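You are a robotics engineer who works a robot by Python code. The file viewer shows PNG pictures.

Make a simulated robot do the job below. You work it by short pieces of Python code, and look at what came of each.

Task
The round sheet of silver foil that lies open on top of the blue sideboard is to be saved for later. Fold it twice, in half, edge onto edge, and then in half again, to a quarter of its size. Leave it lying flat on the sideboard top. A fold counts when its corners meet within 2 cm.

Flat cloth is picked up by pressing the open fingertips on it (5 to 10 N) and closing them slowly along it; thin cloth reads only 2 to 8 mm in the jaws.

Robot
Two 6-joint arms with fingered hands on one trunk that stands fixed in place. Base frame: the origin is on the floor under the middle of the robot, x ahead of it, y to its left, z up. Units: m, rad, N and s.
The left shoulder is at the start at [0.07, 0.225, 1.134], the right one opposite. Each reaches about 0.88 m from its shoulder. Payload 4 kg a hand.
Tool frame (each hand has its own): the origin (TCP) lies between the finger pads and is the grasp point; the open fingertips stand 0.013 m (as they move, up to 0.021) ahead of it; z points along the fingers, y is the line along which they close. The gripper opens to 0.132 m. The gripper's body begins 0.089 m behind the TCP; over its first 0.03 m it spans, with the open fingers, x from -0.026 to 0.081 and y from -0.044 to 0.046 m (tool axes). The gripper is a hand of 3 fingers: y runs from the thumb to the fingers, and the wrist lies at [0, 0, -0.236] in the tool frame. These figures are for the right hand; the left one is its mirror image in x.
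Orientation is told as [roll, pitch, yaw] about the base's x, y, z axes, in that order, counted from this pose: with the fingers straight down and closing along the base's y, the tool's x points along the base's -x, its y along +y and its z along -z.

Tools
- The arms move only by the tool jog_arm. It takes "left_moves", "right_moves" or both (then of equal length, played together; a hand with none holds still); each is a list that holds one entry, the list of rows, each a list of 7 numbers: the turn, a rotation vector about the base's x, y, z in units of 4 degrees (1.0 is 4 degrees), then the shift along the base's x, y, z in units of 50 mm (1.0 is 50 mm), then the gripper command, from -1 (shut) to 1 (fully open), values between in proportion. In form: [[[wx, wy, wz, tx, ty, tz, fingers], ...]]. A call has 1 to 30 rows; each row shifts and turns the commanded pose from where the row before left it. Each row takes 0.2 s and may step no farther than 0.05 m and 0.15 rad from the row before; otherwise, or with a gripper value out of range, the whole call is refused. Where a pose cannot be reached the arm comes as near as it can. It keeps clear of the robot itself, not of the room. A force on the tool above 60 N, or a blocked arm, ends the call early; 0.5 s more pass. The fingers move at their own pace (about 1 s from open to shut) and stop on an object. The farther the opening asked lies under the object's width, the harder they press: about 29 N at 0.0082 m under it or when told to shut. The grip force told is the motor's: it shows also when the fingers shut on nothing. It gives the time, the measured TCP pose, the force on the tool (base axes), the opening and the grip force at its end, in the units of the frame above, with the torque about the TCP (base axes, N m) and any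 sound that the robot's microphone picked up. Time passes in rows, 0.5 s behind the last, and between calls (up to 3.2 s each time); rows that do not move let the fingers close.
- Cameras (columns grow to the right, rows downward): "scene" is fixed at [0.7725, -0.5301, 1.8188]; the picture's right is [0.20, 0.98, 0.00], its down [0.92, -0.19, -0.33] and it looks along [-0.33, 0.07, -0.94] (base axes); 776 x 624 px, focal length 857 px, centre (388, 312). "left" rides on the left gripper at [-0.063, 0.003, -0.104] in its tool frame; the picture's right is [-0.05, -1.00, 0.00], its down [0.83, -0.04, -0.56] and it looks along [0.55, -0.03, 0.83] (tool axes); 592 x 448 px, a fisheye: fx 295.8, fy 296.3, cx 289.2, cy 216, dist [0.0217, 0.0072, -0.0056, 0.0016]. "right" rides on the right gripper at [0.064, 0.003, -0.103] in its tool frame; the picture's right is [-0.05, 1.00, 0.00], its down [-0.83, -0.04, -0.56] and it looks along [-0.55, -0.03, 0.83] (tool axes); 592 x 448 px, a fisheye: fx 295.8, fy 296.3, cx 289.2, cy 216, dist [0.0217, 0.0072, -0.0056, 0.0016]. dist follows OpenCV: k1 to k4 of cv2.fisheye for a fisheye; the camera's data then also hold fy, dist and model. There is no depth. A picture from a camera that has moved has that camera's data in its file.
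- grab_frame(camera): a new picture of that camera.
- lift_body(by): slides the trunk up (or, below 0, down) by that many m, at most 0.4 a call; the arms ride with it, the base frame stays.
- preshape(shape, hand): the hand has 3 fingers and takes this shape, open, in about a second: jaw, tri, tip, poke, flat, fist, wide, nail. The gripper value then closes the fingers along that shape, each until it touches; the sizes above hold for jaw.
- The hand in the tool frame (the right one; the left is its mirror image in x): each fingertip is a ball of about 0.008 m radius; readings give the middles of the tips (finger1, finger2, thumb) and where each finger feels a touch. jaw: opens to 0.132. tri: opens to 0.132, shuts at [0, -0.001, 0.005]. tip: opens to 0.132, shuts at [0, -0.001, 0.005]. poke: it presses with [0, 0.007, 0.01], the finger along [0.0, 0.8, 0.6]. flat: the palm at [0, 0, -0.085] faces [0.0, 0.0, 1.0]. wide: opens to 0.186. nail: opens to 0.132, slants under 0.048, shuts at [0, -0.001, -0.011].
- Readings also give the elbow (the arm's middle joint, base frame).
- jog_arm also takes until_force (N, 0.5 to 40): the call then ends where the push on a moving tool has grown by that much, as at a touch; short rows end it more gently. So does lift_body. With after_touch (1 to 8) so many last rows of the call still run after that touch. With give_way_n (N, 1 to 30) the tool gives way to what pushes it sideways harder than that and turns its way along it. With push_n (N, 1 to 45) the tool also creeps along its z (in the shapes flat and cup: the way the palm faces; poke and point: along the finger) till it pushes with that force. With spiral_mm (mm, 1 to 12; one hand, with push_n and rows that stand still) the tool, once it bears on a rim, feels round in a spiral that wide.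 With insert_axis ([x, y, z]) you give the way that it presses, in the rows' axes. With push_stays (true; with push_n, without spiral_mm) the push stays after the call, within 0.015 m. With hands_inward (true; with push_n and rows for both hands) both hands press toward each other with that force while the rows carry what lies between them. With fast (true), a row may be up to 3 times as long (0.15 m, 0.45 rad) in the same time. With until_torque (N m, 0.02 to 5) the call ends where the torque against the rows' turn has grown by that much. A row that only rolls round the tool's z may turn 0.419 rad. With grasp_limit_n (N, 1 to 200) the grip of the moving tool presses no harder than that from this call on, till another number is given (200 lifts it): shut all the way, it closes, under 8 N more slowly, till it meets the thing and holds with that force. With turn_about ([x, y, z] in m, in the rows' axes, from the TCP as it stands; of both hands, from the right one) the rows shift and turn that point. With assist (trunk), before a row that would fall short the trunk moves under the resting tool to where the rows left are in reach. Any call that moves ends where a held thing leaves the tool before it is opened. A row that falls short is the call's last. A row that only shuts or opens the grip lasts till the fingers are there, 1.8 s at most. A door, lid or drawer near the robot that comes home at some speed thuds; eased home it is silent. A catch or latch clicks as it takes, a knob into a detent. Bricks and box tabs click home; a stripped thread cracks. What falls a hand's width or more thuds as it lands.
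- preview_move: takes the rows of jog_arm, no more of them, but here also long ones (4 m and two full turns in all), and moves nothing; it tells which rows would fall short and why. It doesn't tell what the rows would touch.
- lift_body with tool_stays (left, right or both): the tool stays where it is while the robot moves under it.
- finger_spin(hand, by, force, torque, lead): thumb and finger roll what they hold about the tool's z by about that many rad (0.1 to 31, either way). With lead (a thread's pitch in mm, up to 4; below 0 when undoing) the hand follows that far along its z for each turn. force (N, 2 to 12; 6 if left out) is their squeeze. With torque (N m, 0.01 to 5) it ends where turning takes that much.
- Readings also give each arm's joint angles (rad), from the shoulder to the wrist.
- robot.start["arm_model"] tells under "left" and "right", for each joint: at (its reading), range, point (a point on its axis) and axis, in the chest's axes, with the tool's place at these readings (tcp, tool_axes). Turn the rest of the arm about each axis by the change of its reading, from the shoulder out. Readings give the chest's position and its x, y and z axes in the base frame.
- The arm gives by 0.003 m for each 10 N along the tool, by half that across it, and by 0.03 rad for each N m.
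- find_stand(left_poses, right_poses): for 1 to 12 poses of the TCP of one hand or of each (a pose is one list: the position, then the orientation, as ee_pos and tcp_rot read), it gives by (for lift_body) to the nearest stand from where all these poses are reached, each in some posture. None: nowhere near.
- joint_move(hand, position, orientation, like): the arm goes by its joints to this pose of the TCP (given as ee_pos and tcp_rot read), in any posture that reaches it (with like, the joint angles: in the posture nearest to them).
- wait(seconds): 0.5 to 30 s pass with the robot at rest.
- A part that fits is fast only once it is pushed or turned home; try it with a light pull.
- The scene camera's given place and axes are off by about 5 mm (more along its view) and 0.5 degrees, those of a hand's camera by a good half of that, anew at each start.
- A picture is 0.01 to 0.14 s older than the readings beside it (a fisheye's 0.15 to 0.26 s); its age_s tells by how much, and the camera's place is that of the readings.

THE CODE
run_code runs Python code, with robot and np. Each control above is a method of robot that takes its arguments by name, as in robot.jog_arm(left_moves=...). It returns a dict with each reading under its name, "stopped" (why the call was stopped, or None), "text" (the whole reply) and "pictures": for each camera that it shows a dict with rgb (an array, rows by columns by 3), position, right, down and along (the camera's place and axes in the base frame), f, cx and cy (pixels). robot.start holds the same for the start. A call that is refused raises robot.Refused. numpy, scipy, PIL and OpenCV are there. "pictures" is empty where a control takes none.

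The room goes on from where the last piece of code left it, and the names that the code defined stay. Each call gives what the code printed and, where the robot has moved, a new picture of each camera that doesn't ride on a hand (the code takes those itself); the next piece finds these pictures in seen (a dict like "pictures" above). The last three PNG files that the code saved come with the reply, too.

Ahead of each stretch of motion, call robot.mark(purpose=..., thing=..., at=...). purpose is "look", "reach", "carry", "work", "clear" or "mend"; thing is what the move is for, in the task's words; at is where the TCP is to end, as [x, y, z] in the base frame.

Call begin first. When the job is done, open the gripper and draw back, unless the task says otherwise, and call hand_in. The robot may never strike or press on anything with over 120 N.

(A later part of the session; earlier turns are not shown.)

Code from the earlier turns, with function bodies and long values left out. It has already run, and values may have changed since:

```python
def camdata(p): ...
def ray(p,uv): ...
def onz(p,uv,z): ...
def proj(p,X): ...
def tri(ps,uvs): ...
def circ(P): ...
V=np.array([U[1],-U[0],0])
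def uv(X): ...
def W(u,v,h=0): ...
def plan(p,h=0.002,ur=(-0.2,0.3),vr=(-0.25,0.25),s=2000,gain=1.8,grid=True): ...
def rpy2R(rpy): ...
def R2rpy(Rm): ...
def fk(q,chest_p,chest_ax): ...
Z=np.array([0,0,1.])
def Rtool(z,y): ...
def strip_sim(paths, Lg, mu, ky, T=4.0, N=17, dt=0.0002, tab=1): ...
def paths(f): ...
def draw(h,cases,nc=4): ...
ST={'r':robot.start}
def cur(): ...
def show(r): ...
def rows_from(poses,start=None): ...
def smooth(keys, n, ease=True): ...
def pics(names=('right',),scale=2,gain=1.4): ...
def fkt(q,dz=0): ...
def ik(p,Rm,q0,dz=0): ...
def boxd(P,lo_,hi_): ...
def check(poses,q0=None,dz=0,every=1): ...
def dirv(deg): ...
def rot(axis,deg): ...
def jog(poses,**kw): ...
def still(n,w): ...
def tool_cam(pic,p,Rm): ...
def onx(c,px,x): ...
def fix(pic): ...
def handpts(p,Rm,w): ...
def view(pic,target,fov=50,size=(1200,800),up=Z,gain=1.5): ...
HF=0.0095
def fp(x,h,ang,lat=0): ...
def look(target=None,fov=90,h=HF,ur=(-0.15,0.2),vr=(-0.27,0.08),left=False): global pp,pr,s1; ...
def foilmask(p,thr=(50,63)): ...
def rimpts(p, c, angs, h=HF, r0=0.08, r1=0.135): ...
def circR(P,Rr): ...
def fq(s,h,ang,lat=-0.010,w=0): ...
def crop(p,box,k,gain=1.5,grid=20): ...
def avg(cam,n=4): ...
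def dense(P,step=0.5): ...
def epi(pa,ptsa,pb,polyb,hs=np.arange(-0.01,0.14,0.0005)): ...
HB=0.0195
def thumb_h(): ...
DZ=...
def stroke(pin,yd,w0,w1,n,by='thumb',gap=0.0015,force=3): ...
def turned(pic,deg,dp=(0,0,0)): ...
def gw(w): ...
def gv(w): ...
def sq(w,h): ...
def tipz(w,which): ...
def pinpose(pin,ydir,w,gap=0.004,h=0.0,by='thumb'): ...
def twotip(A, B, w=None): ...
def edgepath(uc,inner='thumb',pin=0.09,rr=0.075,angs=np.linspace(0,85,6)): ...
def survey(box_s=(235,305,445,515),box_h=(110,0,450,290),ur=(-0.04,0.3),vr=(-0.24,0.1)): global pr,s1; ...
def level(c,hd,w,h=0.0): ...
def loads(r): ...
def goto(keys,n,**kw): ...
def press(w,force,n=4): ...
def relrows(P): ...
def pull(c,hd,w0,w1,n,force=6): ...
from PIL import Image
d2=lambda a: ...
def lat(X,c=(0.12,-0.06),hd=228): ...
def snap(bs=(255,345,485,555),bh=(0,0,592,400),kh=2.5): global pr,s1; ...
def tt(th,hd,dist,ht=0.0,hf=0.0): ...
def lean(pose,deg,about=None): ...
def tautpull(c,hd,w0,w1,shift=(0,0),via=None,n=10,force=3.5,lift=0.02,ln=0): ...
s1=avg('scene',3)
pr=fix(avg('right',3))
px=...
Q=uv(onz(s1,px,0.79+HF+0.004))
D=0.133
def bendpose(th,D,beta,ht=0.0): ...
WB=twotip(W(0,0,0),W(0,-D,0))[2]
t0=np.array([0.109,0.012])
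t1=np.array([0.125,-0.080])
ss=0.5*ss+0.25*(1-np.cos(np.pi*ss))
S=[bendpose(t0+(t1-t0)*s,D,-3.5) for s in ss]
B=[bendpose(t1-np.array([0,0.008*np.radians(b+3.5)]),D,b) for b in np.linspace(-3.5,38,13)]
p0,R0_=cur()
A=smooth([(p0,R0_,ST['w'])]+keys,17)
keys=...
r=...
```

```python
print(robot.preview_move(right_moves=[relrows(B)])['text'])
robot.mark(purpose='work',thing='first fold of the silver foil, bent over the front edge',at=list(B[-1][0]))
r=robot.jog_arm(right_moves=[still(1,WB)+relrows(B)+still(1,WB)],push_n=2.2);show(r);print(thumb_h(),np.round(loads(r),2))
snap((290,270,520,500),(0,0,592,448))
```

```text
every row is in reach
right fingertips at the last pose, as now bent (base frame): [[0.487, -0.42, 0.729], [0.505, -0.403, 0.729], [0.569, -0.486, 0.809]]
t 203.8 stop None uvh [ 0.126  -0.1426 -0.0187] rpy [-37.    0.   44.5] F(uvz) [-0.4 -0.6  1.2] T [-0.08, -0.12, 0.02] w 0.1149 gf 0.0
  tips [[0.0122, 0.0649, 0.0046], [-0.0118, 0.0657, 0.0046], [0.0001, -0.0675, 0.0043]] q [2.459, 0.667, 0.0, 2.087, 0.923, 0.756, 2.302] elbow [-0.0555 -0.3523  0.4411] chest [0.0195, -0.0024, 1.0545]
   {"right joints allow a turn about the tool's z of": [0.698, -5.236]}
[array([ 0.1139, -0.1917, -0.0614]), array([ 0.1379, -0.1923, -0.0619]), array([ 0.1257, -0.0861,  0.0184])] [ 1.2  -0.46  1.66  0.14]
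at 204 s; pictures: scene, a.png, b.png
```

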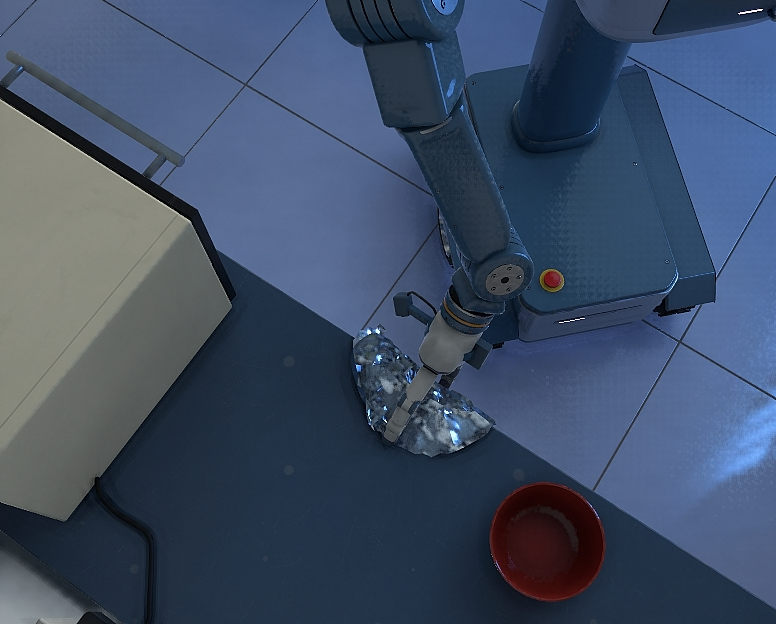

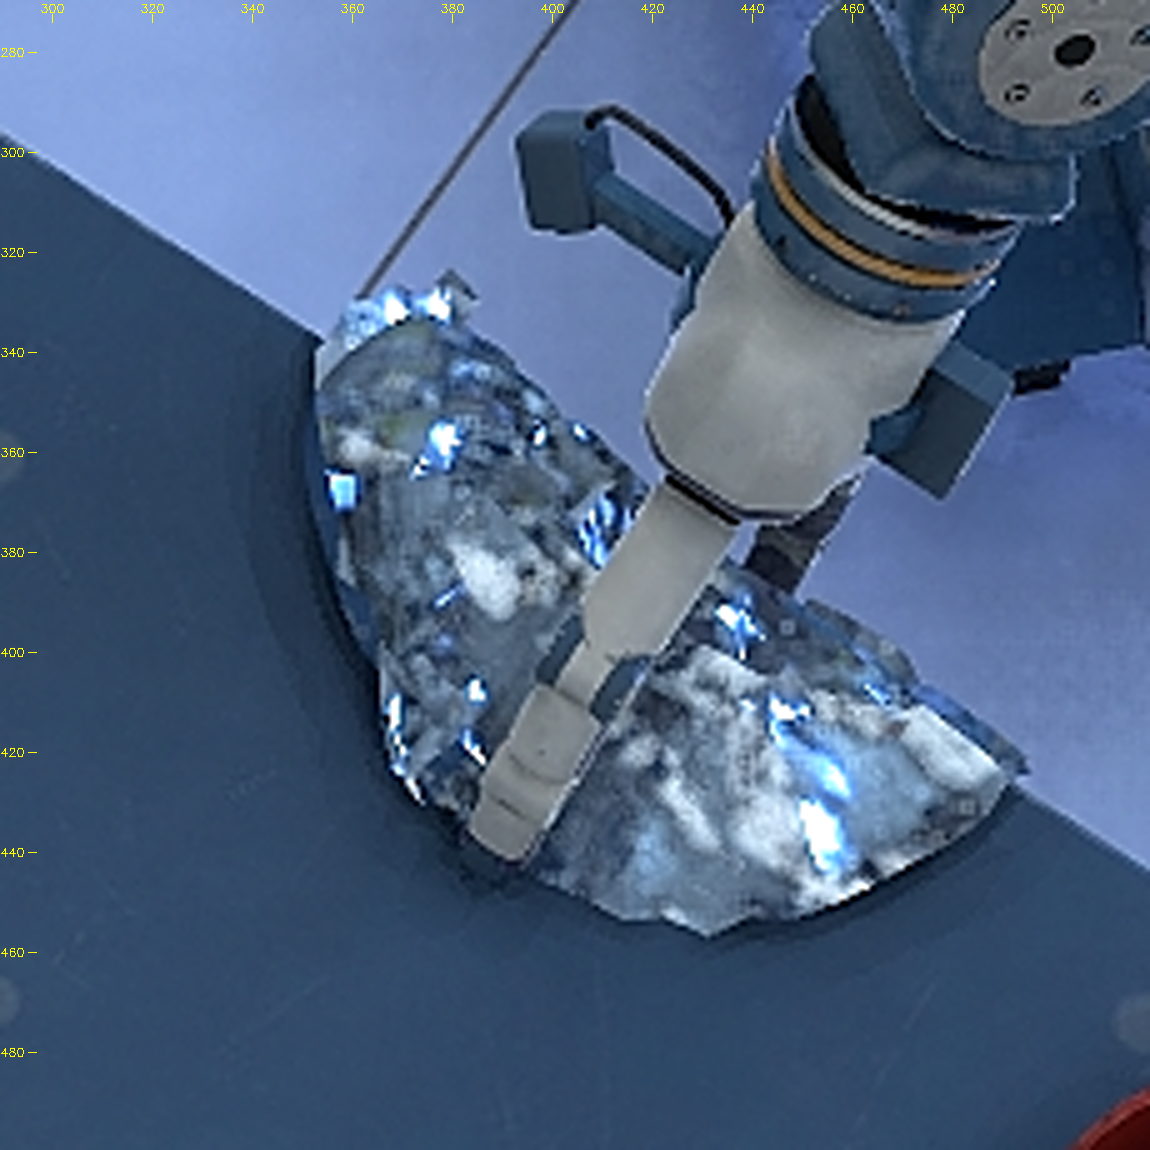

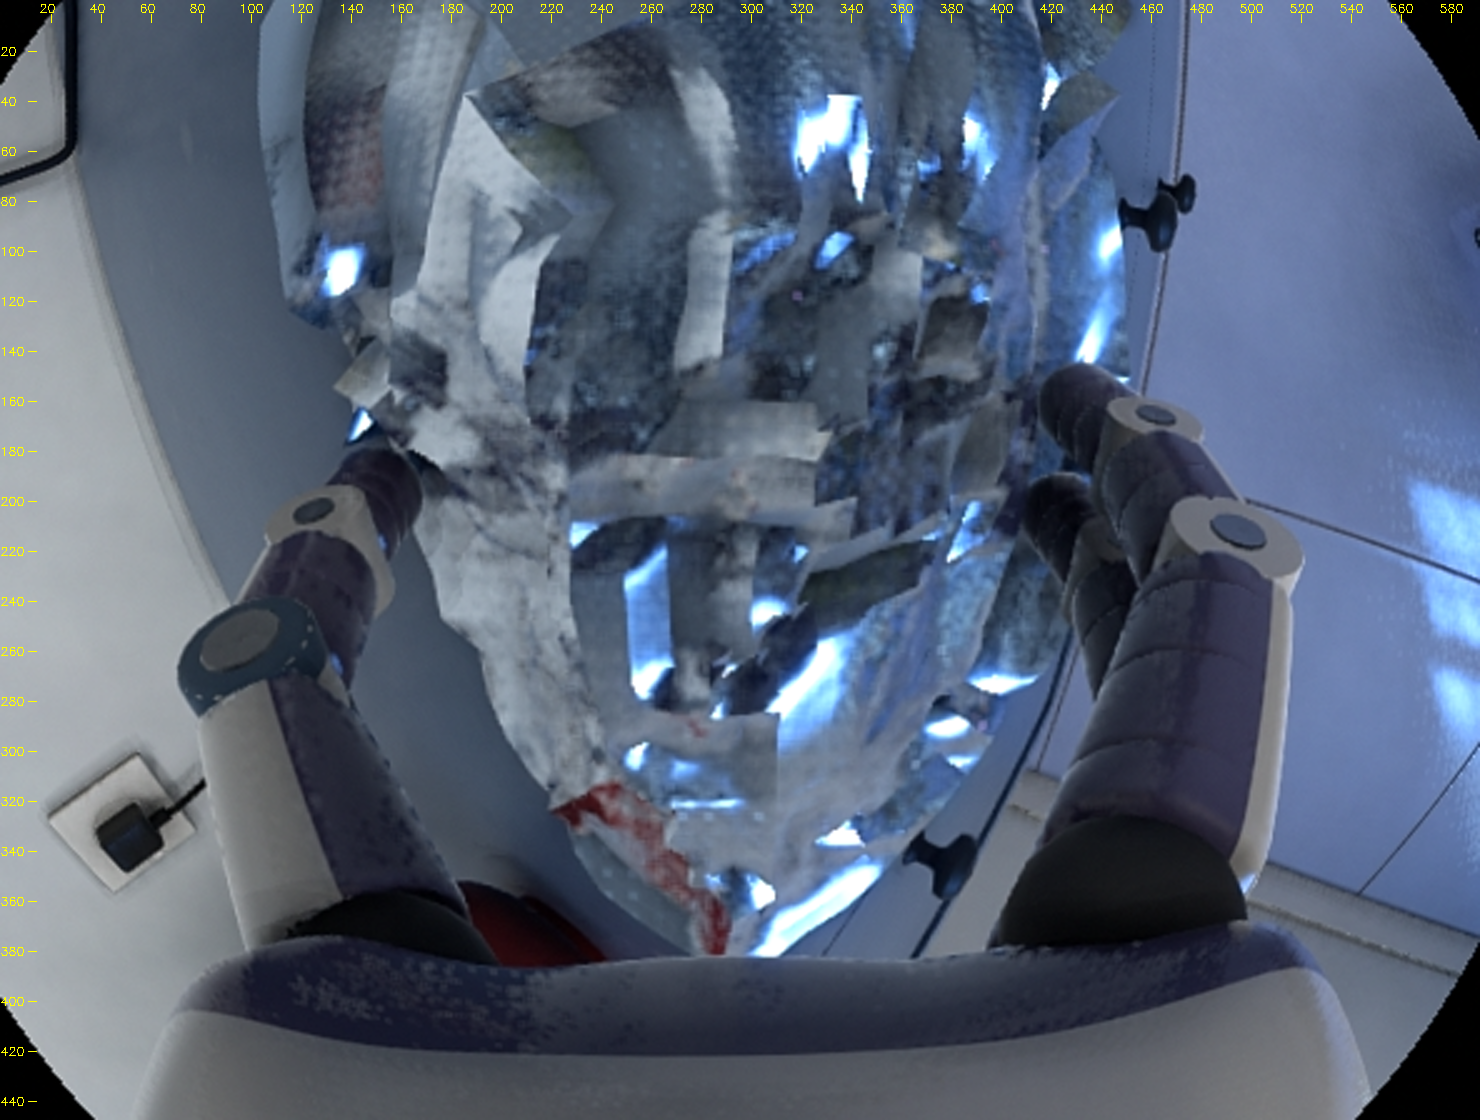

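```python
def bp(th,D,beta,ht=0.0):
    b=np.radians(beta);A=W(th[0],th[1],HB+ht);return twotip(A,A+D*(np.cos(b)*dirv(180)-np.sin(b)*Z))
th=np.array([0.1257,-0.0861]);n=12
Ds=np.linspace(0.133,0.199,n+1);bs=np.interp(np.arange(n+1),[0,2,n],[38,33,-2.5])
K=[bp(th,D_,b_) for D_,b_ in zip(Ds,bs)]
for D_,b_ in zip(Ds,bs): print(round(th[1]-D_*np.cos(np.radians(b_)),3),round(HB-D_*np.sin(np.radians(b_)),3),end=' | ')
print(robot.preview_move(right_moves=[relrows(K)])['text'])
robot.mark(purpose='work',thing='first fold of the silver foil, bent sheet back onto the top',at=list(K[-1][0]))
r=robot.jog_arm(right_moves=[relrows(K)],push_n=2.2);show(r);ST['w']=K[-1][2];print(thumb_h(),np.round(loads(r),2))
robot.grab_frame(camera='right')
snap((290,270,520,500),(0,0,592,448))
```

```text
-0.191 -0.062 | -0.199 -0.061 | -0.207 -0.059 | -0.216 -0.054 | -0.226 -0.048 | -0.235 -0.042 | -0.243 -0.034 | -0.252 -0.026 | -0.259 -0.016 | -0.267 -0.006 | -0.273 0.004 | -0.28 0.016 | -0.285 0.028 | every row is in reach
right fingertips at the last pose, as now bent (base frame): [[0.445, -0.377, 0.801], [0.462, -0.36, 0.801], [0.546, -0.463, 0.794]]
t 206.7 stop None uvh [ 0.1283 -0.1802  0.0047] rpy [ 1.8 -0.3 44.6] F(uvz) [-2.7 -0.8 11.3] T [-0.83, -0.85, -0.29] w 0.1821 gf 0.1
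  tips [[0.0125, 0.1007, -0.0111], [-0.0116, 0.0982, -0.0109], [0.0006, -0.1011, -0.0157]] q [2.51, 0.698, 0.0, 1.702, 2.41, 0.84, 0.88] elbow [-0.0706 -0.3545  0.4471] chest [0.0201, 0.0008, 1.054]
   {'right_touch': [None, None, [-0.0002, -0.1023, -0.0074]], "right joints allow a turn about the tool's z of": [2.094, -3.665]}
[array([ 0.1157, -0.2805,  0.019 ]), array([ 0.1398, -0.278 ,  0.0188]), array([ 0.1276, -0.0787,  0.0172])] [11.3  -0.29 11.59  1.19]
at 207 s; pictures: scene, a.png, b.png
```

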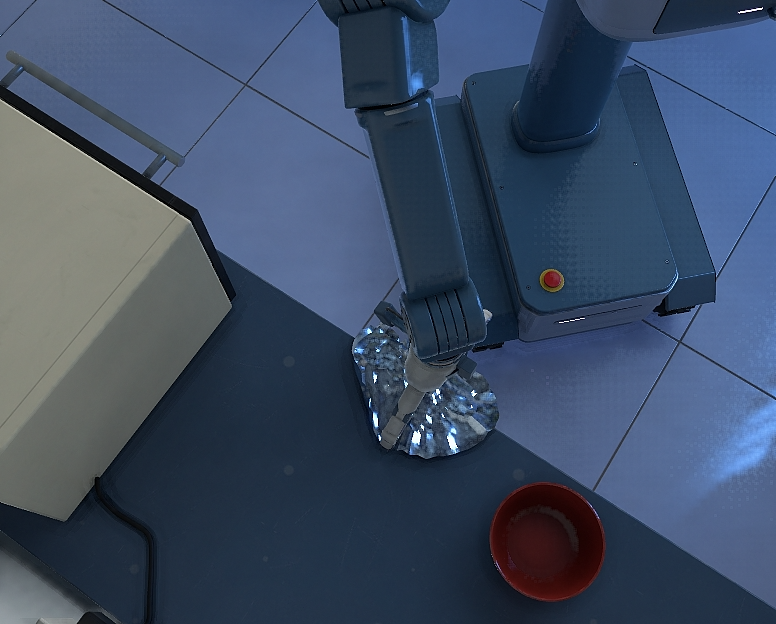

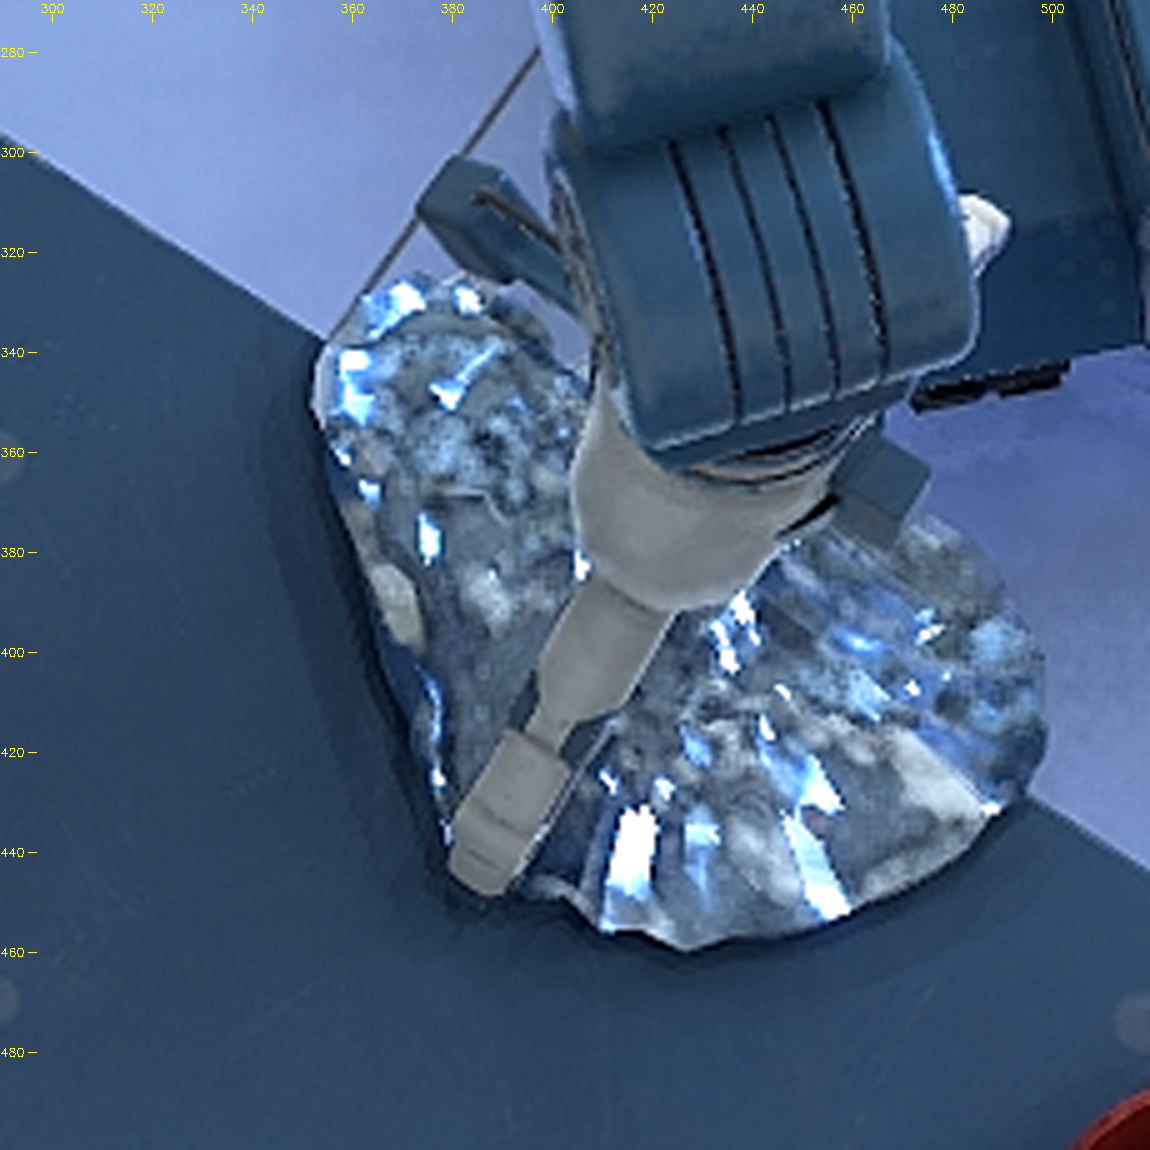

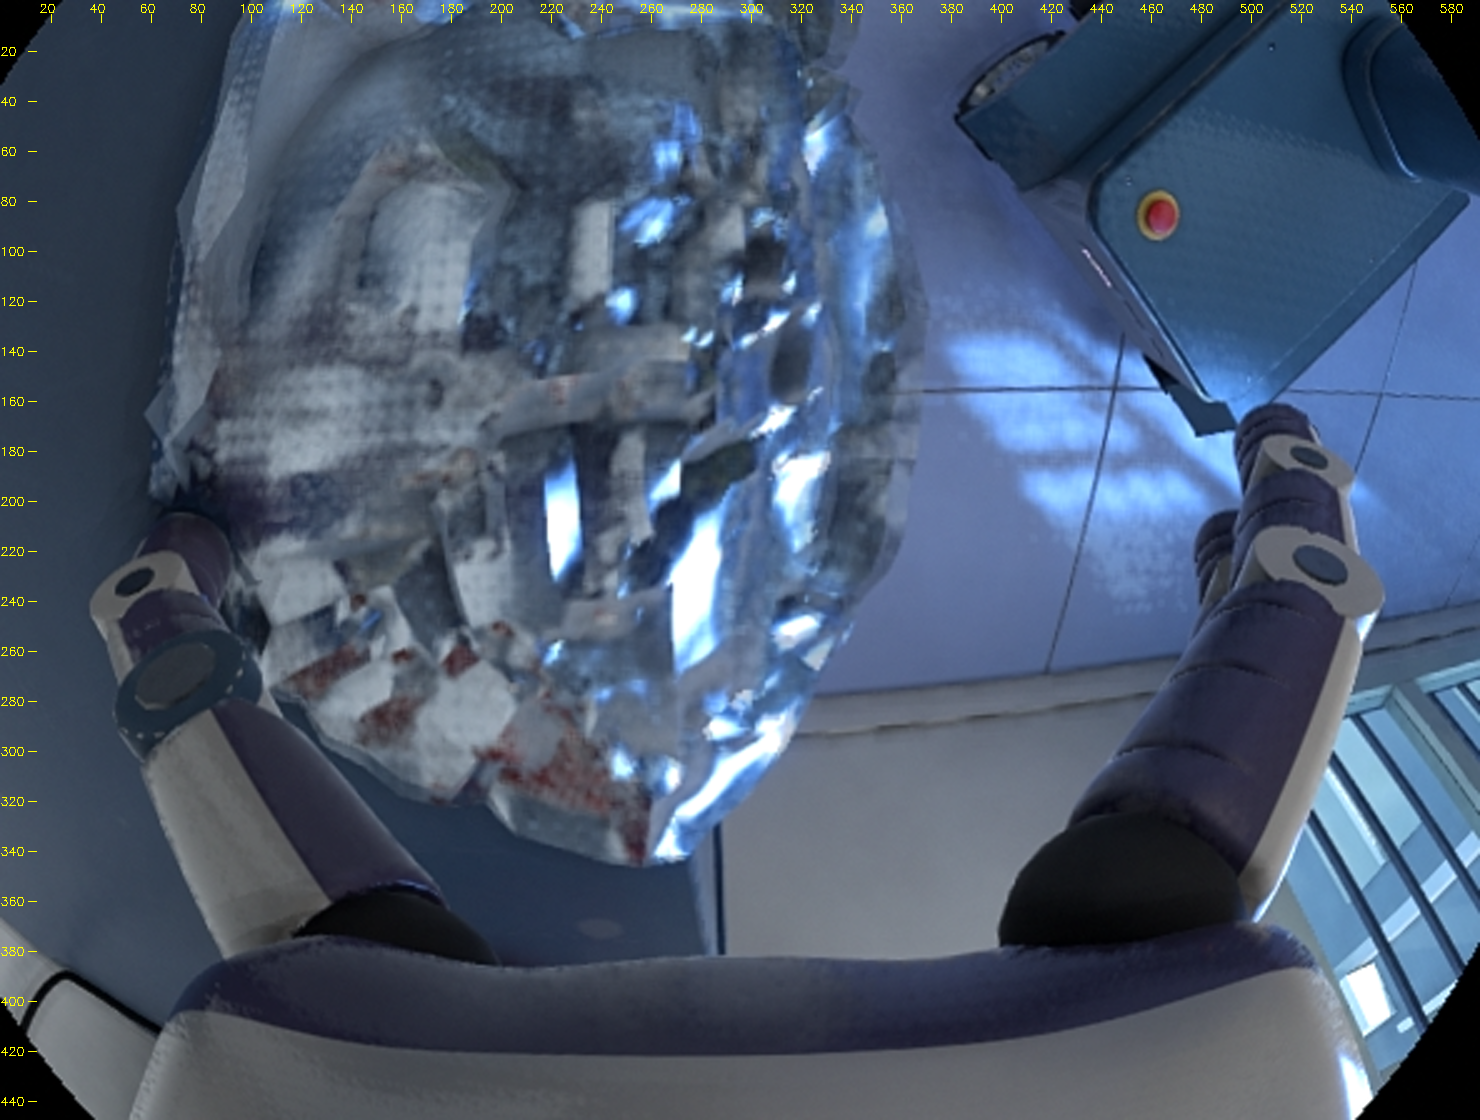

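```python
w=ST['w']
r=robot.jog_arm(right_moves=[[[0,0,0,0,0,0.003/0.05,gv(w)]]+still(3,w)],push_n=1.8);show(r);print(thumb_h(),np.round(loads(r),2))
snap((290,270,520,500),(0,0,592,448))
Image.fromarray(np.hstack([plan(s1,h=HF,ur=(-0.02,0.28),vr=(-0.31,-0.03),s=2600,gain=1.6),plan(pr,h=HF,ur=(-0.02,0.28),vr=(-0.31,-0.03),s=2600,gain=1.3)])).save('c.png')
```

```text
t 210.6 stop None uvh [ 0.1287 -0.18    0.0115] rpy [ 2.6 -0.2 45. ] F(uvz) [1.4 0.7 8.3] T [-0.27, -0.25, 0.04] w 0.1785 gf 0.0
  tips [[0.0125, 0.1007, -0.0111], [-0.0116, 0.0982, -0.0109], [-0.0011, -0.0961, -0.0109]] q [2.522, 0.698, 0.0, 1.696, 2.424, 0.866, 0.864] elbow [-0.0703 -0.3597  0.4502] chest [0.0191, -0.0002, 1.0543]
   {'left_mean force': [0.1, -0.08, -0.16], 'right_mean force': [1.57, -1.02, 7.49], 'right_touch': [None, None, [0.0006, -0.0965, -0.0027]], "right joints allow a turn about the tool's z of": [2.094, -3.665]}
[array([ 0.1155, -0.28  ,  0.0271]), array([ 0.1396, -0.2776,  0.0269]), array([ 0.1304, -0.0835,  0.0181])] [8.3  2.28 6.02 0.37]
at 211 s; pictures: scene, a.png, b.png, c.png
```

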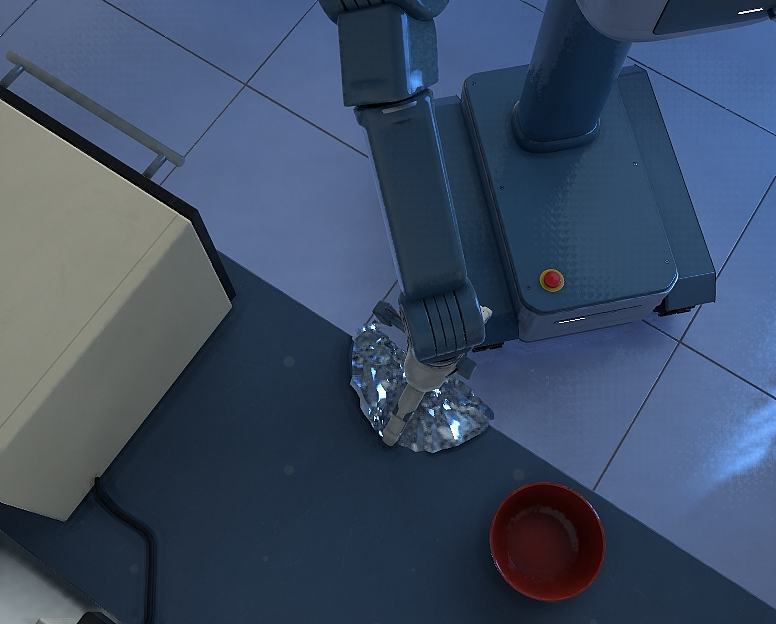

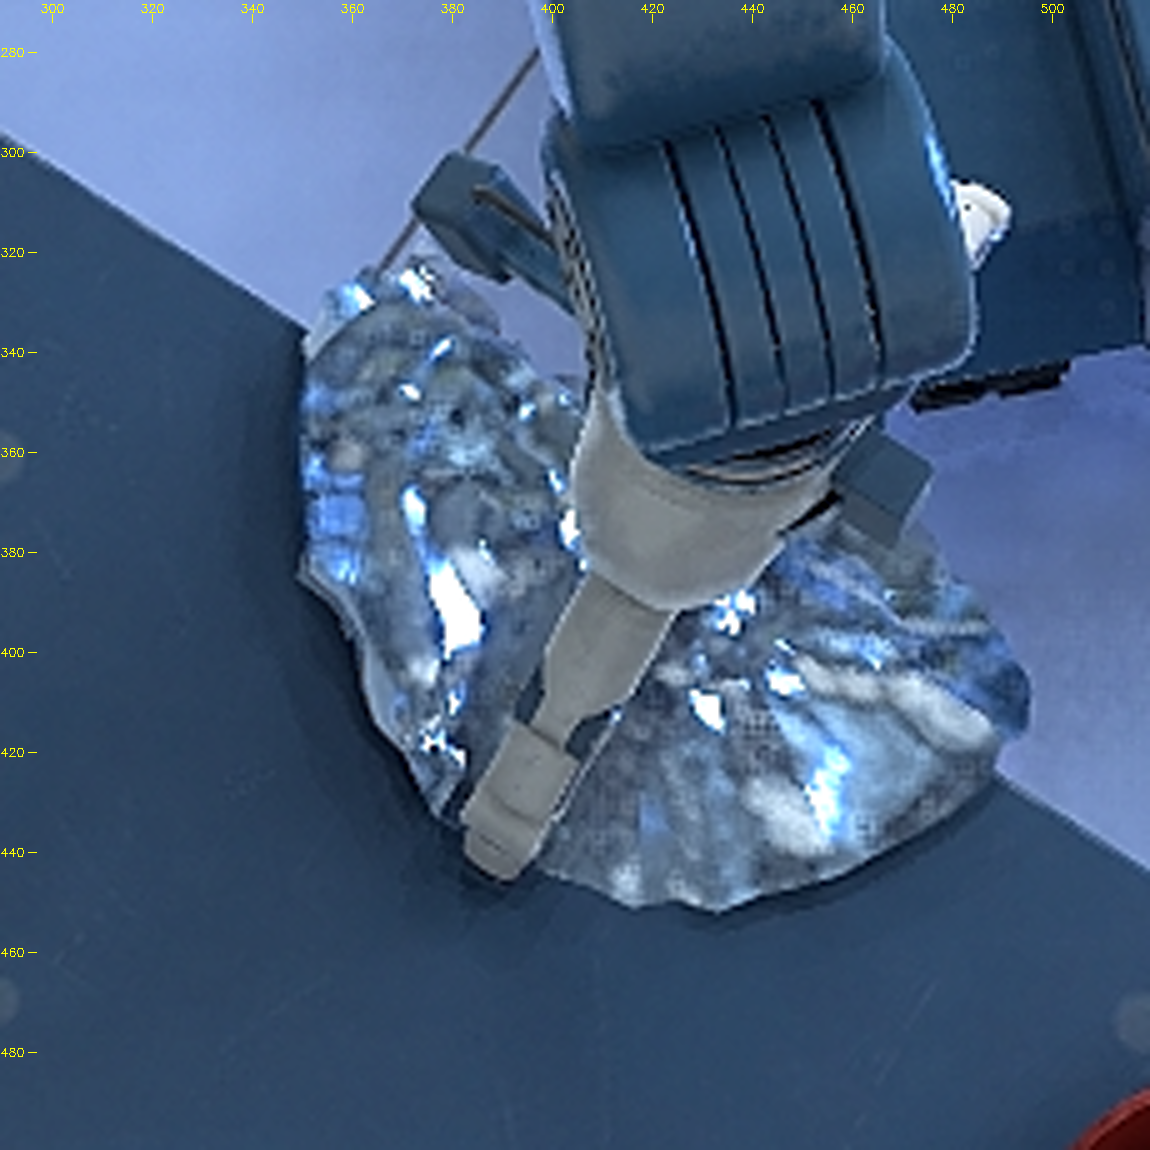

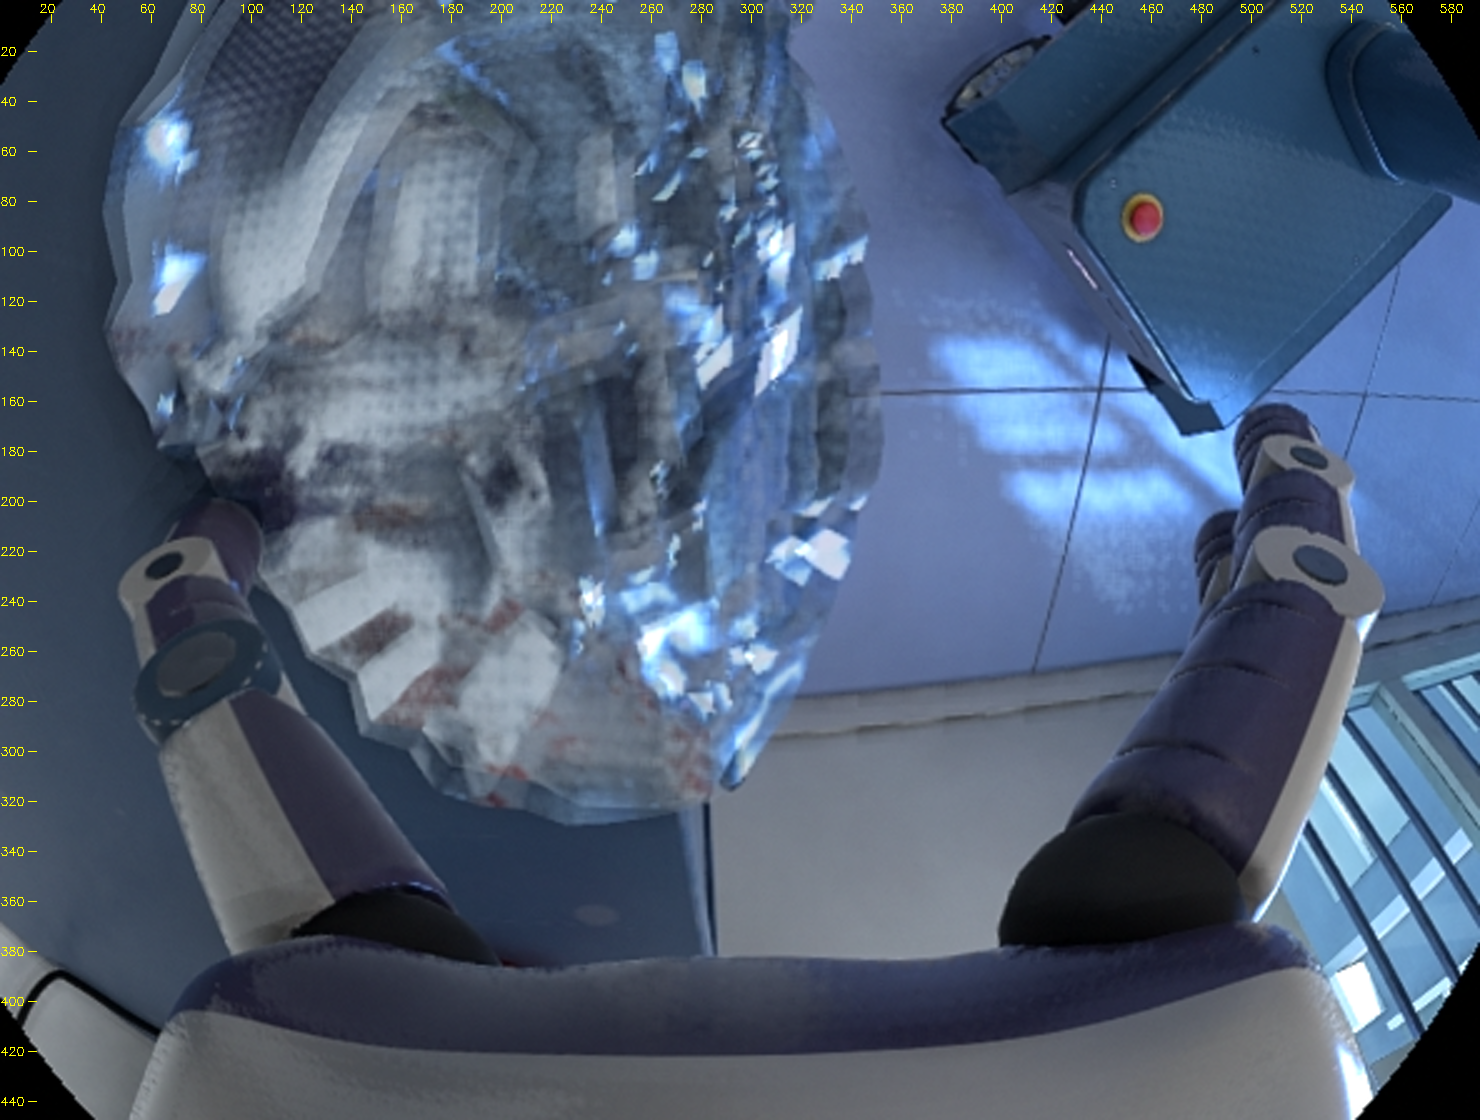

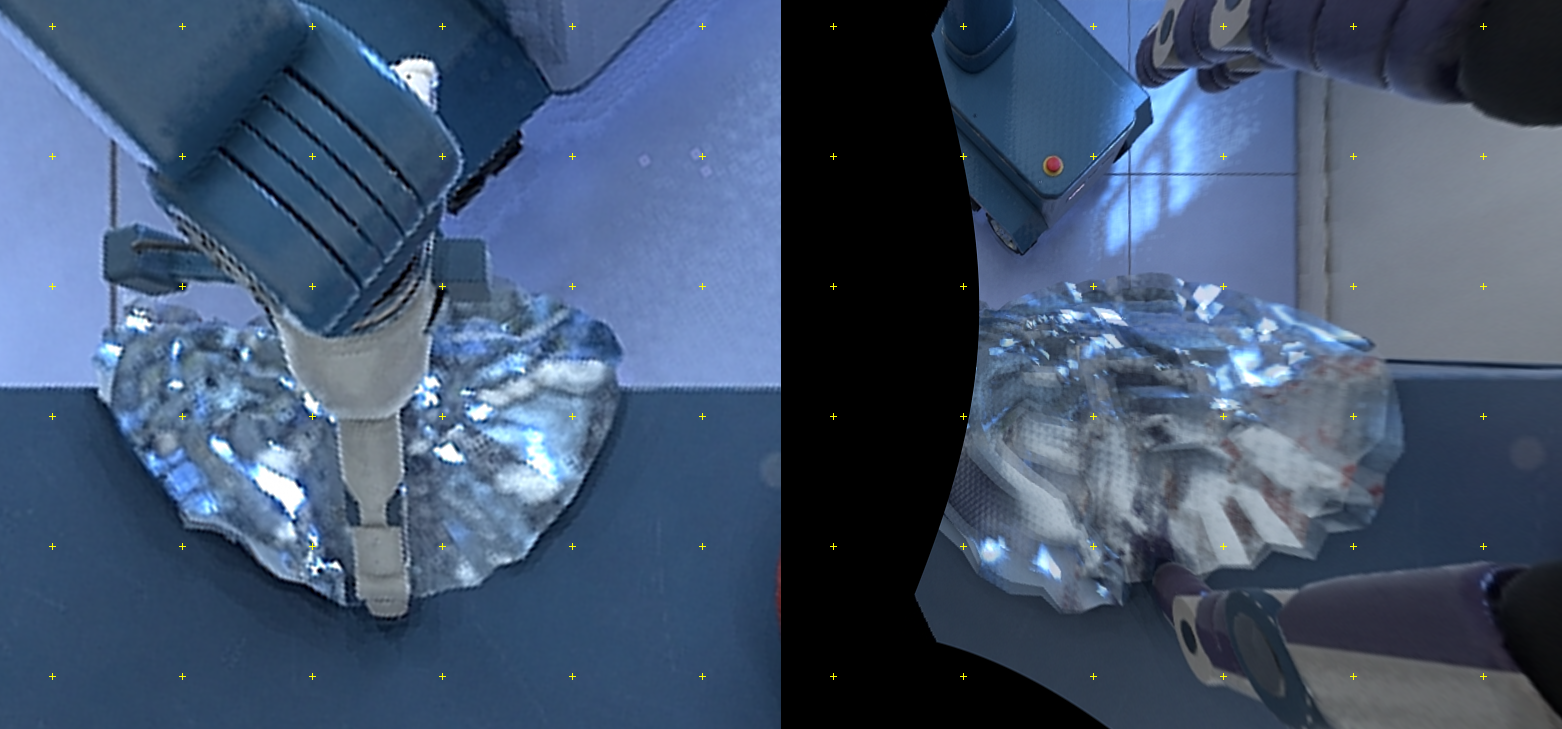

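```python
s0=robot.grab_frame(camera='scene')['pictures']['scene']
print(np.round(rimpts(s0,(0.125,-0.165),[-40,-25,25,40],r0=0.04,r1=0.12),3))
p0,R0_=cur();w=ST['w']
th=np.array([0.125,-0.105]);D2=0.18
Pp=[(p0+0.012*Z,R0_,w),bp((0.128,-0.089),0.19,-2.5,0.02),bp((0.126,-0.100),D2,-2.5,0.02),bp(th,D2,-2.5,0.012),bp(th,D2,-2.5,0.0045)]
w2=Pp[-1][2];Pp=Pp[:2]+[(a,b,w2) for a,b,_ in Pp[2:]]
robot.mark(purpose='mend',thing='pin the silver foil again',at=list(bp(th,D2,-2.5)[0]))
r=jog(Pp);ST['w']=w2;hb=thumb_h();print(hb,np.round(loads(r),2))
dz=np.clip(0.0190-hb[2][2],-0.006,0.002)
r=robot.jog_arm(right_moves=[[[0,0,0,0,0,float(dz/0.05),gv(w2)]]]);show(r);print(thumb_h(),np.round(loads(r),2))
Image.fromarray(crop(s0,(290,270,520,500),5)).save('c.png')
snap((290,270,520,500),(0,0,592,448))
```

```text
[[ 0.087 -0.119]
 [ 0.09  -0.09 ]
 [ 0.164 -0.08 ]
 [ 0.185 -0.093]]
t 213.9 stop None uvh [ 0.1208 -0.1962  0.0203] rpy [ 3.7  0.5 44.6] F(uvz) [-0.6  1.   5. ] T [-0.28, -0.3, -0.01] w 0.1615 gf 0.0
  tips [[0.0127, 0.085, -0.0035], [-0.0121, 0.0854, -0.0015], [0.0, -0.0846, -0.0033]] q [2.58, 0.726, 0.0, 1.749, 2.384, 0.908, 0.911] elbow [-0.0865 -0.3622  0.4526] chest [0.0192, -0.0004, 1.0544]
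   {'right_touch': [None, None, [0.0006, -0.0864, 0.0059]], "right joints allow a turn about the tool's z of": [2.094, -3.84]}
[array([ 0.1083, -0.2808,  0.0294]), array([ 0.133 , -0.2813,  0.0272]), array([ 0.1207, -0.1115,  0.0181])] [5.   0.22 4.78 0.41]
t 214.6 stop None uvh [ 0.121  -0.1958  0.0195] rpy [ 4.1  0.5 44.5] F(uvz) [-0.6  0.   0.6] T [0.0, 0.01, 0.0] w 0.1639 gf 0.1
  tips [[0.0123, 0.0894, -0.0049], [-0.0116, 0.0873, -0.0038], [-0.0001, -0.0932, -0.0069]] q [2.578, 0.726, 0.0, 1.749, 2.389, 0.909, 0.906] elbow [-0.0865 -0.3622  0.4526] chest [0.0194, -0.0005, 1.0542]
   {"right joints allow a turn about the tool's z of": [2.094, -3.84]}
[array([ 0.109 , -0.2846,  0.0309]), array([ 0.1329, -0.2825,  0.0295]), array([ 0.1208, -0.1023,  0.0197])] [ 0.6   0.34  0.26 -0.01]
at 215 s; pictures: scene, c.png, a.png, b.png
```

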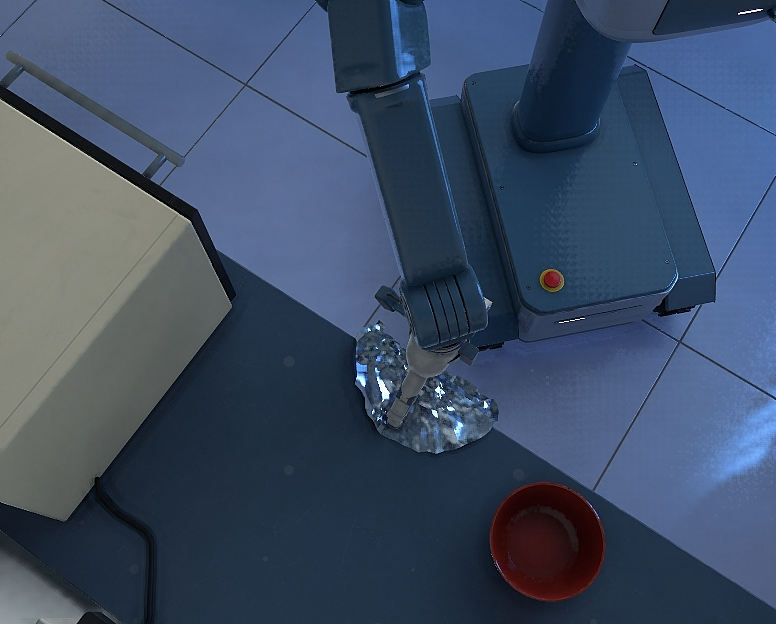

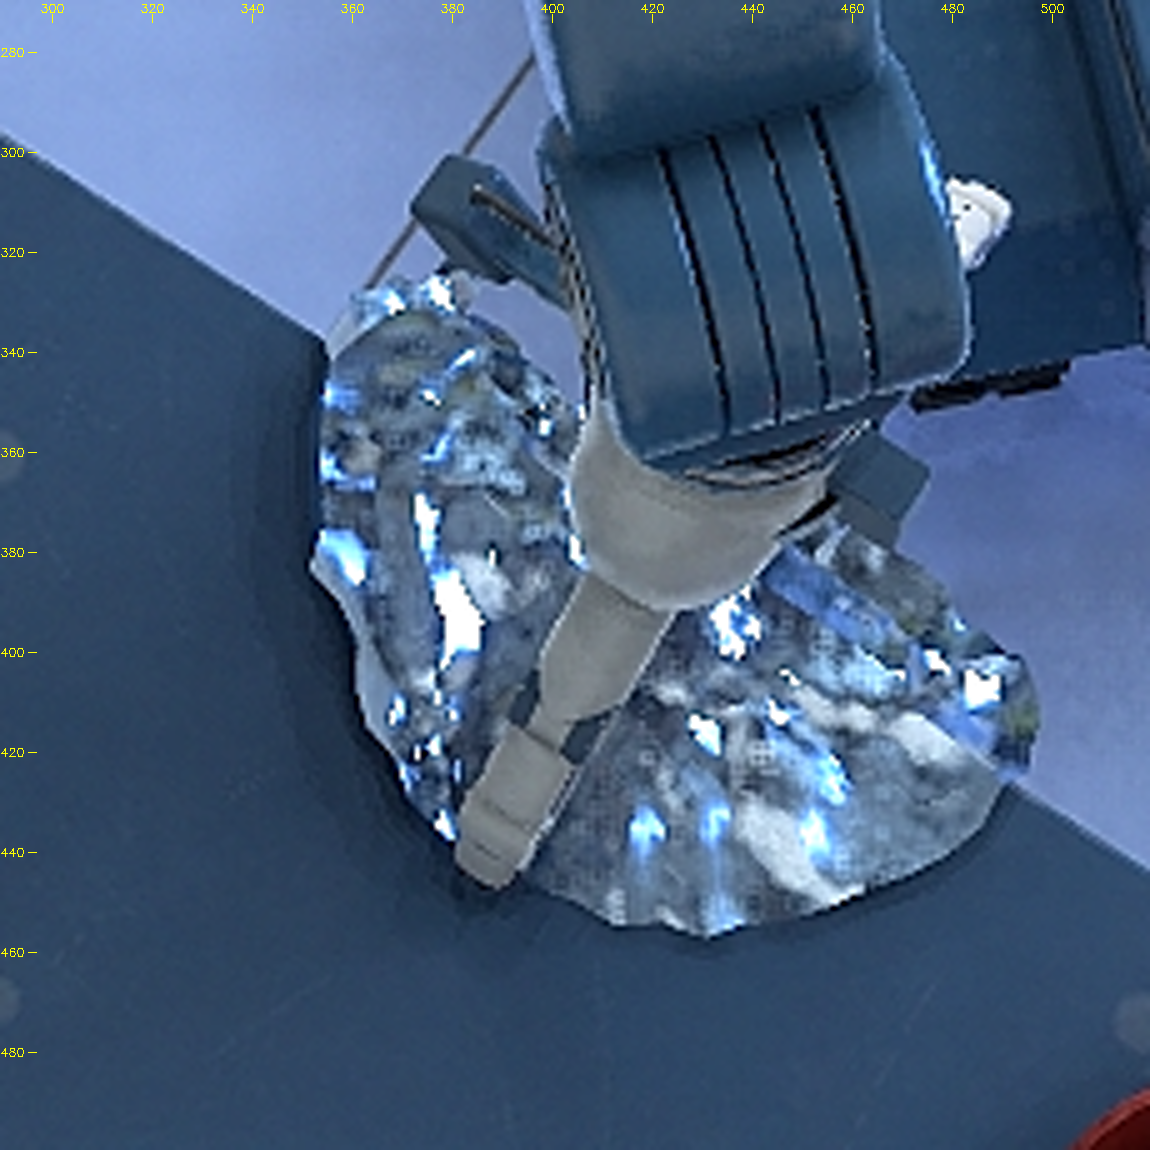

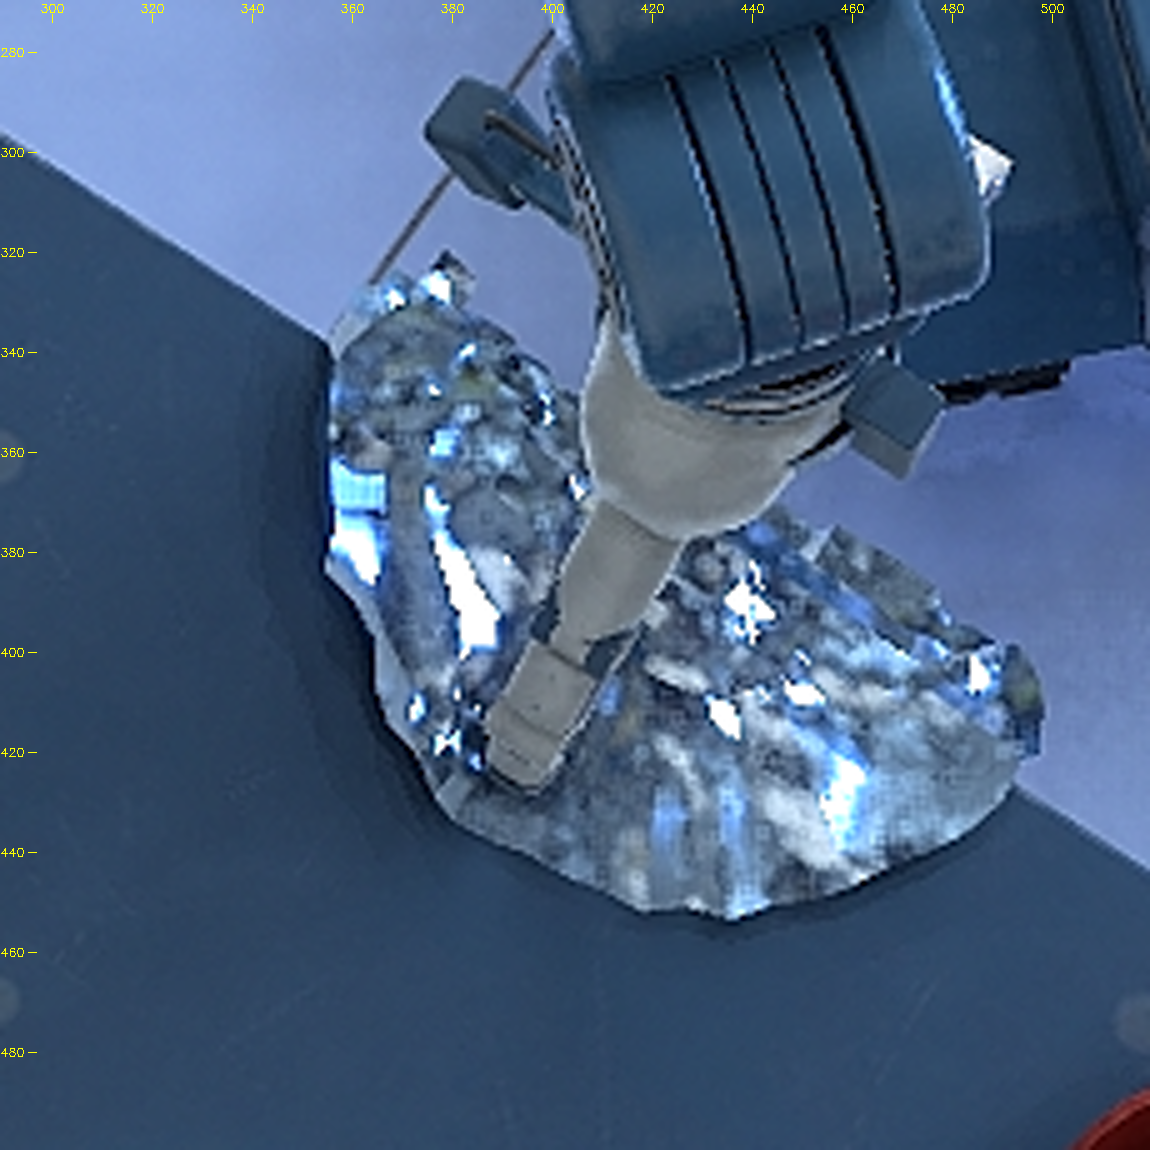

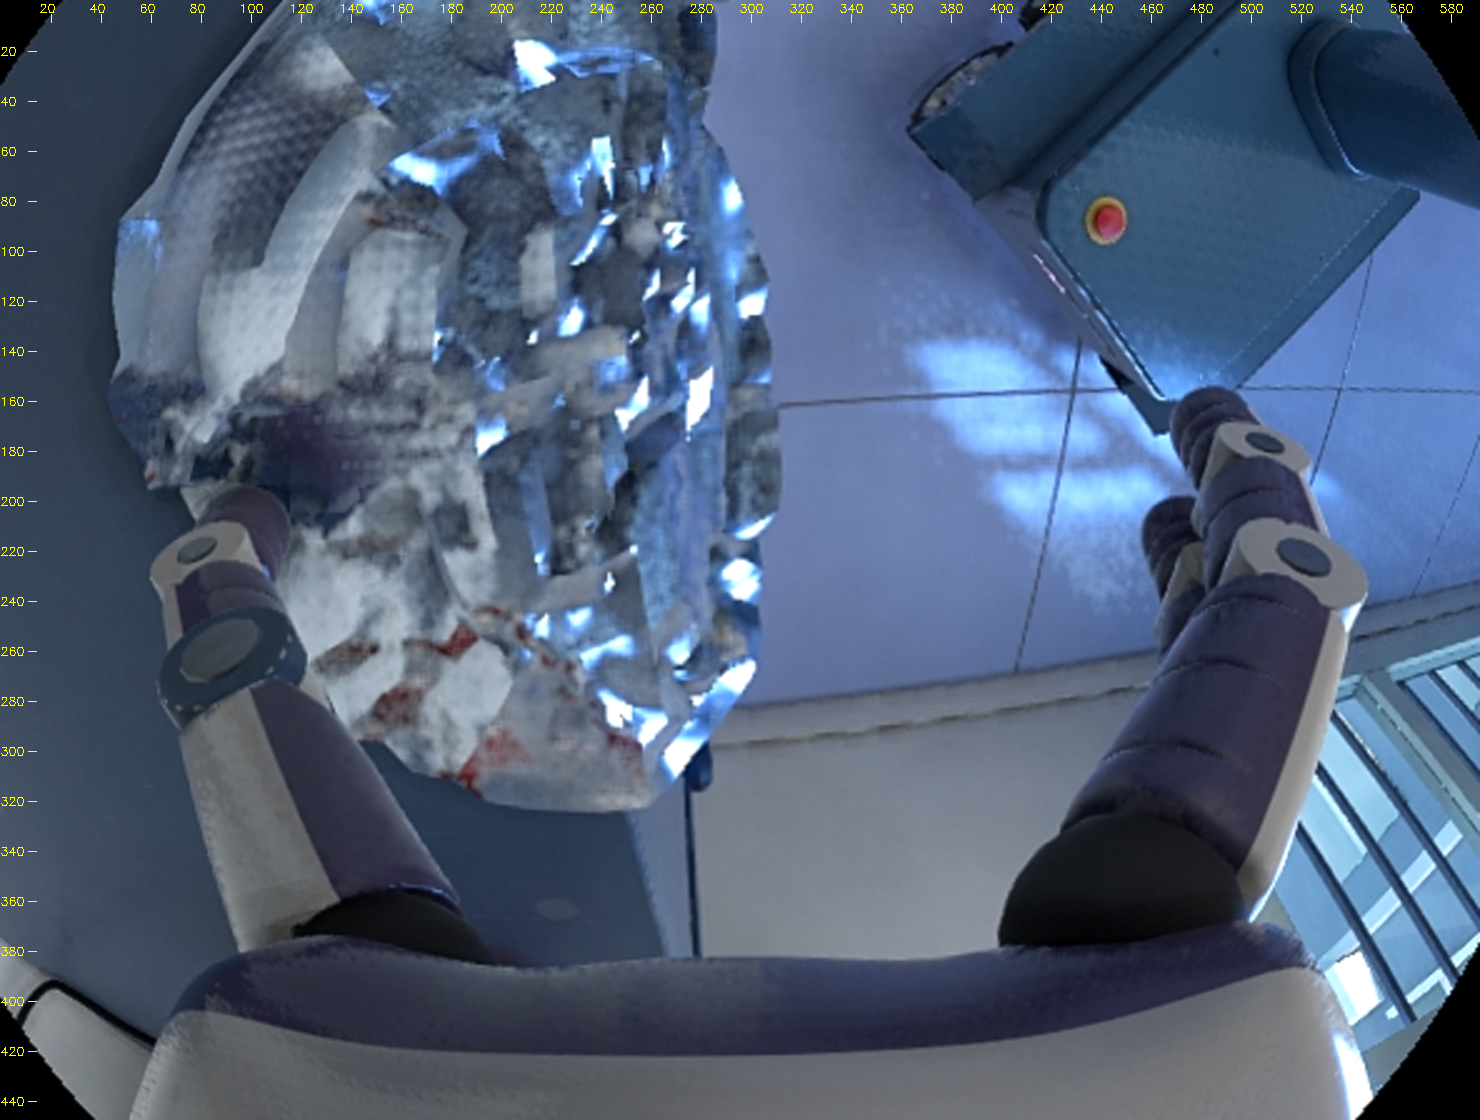

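```python
w=ST['w'];p0,R0_=cur()
robot.mark(purpose='work',thing='first fold of the silver foil, bent sheet back onto the top',at=list(p0+0.125*V))
print(robot.preview_move(right_moves=[relrows([(p0+s*V,R0_,w) for s in np.linspace(0,0.125,8)])])['text'])
P=[(p0+s*V,R0_,w) for s in [0,0.003,0.008,0.015,0.023,0.032,0.042,0.052,0.060]]
r=robot.jog_arm(right_moves=[still(2,w)+relrows(P)],push_n=1.8);show(r);print(thumb_h(),np.round(loads(r),2))
snap((280,290,510,520),(0,0,592,448))
```

```text
every row is in reach
right fingertips at the last pose, as now bent (base frame): [[0.506, -0.444, 0.821], [0.524, -0.428, 0.821], [0.639, -0.564, 0.81]]
t 217.4 stop None uvh [ 0.1232 -0.1354  0.0193] rpy [ 3.7  0.3 44.5] F(uvz) [0.9 0.2 1.7] T [-0.09, -0.1, -0.02] w 0.1627 gf 0.0
  tips [[0.0123, 0.0894, -0.0049], [-0.0116, 0.0873, -0.0038], [0.0002, -0.0899, -0.0056]] q [2.431, 0.677, 0.0, 1.484, 2.555, 0.965, 0.696] elbow [-0.0546 -0.3429  0.4359] chest [0.0193, -0.0004, 1.0543]
   {"right joints allow a turn about the tool's z of": [2.269, -3.491]}
[array([ 0.1111, -0.2243,  0.0301]), array([ 0.135 , -0.2222,  0.0287]), array([ 0.1228, -0.0453,  0.019 ])] [1.7  0.11 1.59 0.13]
at 218 s; pictures: scene, a.png, b.png
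```

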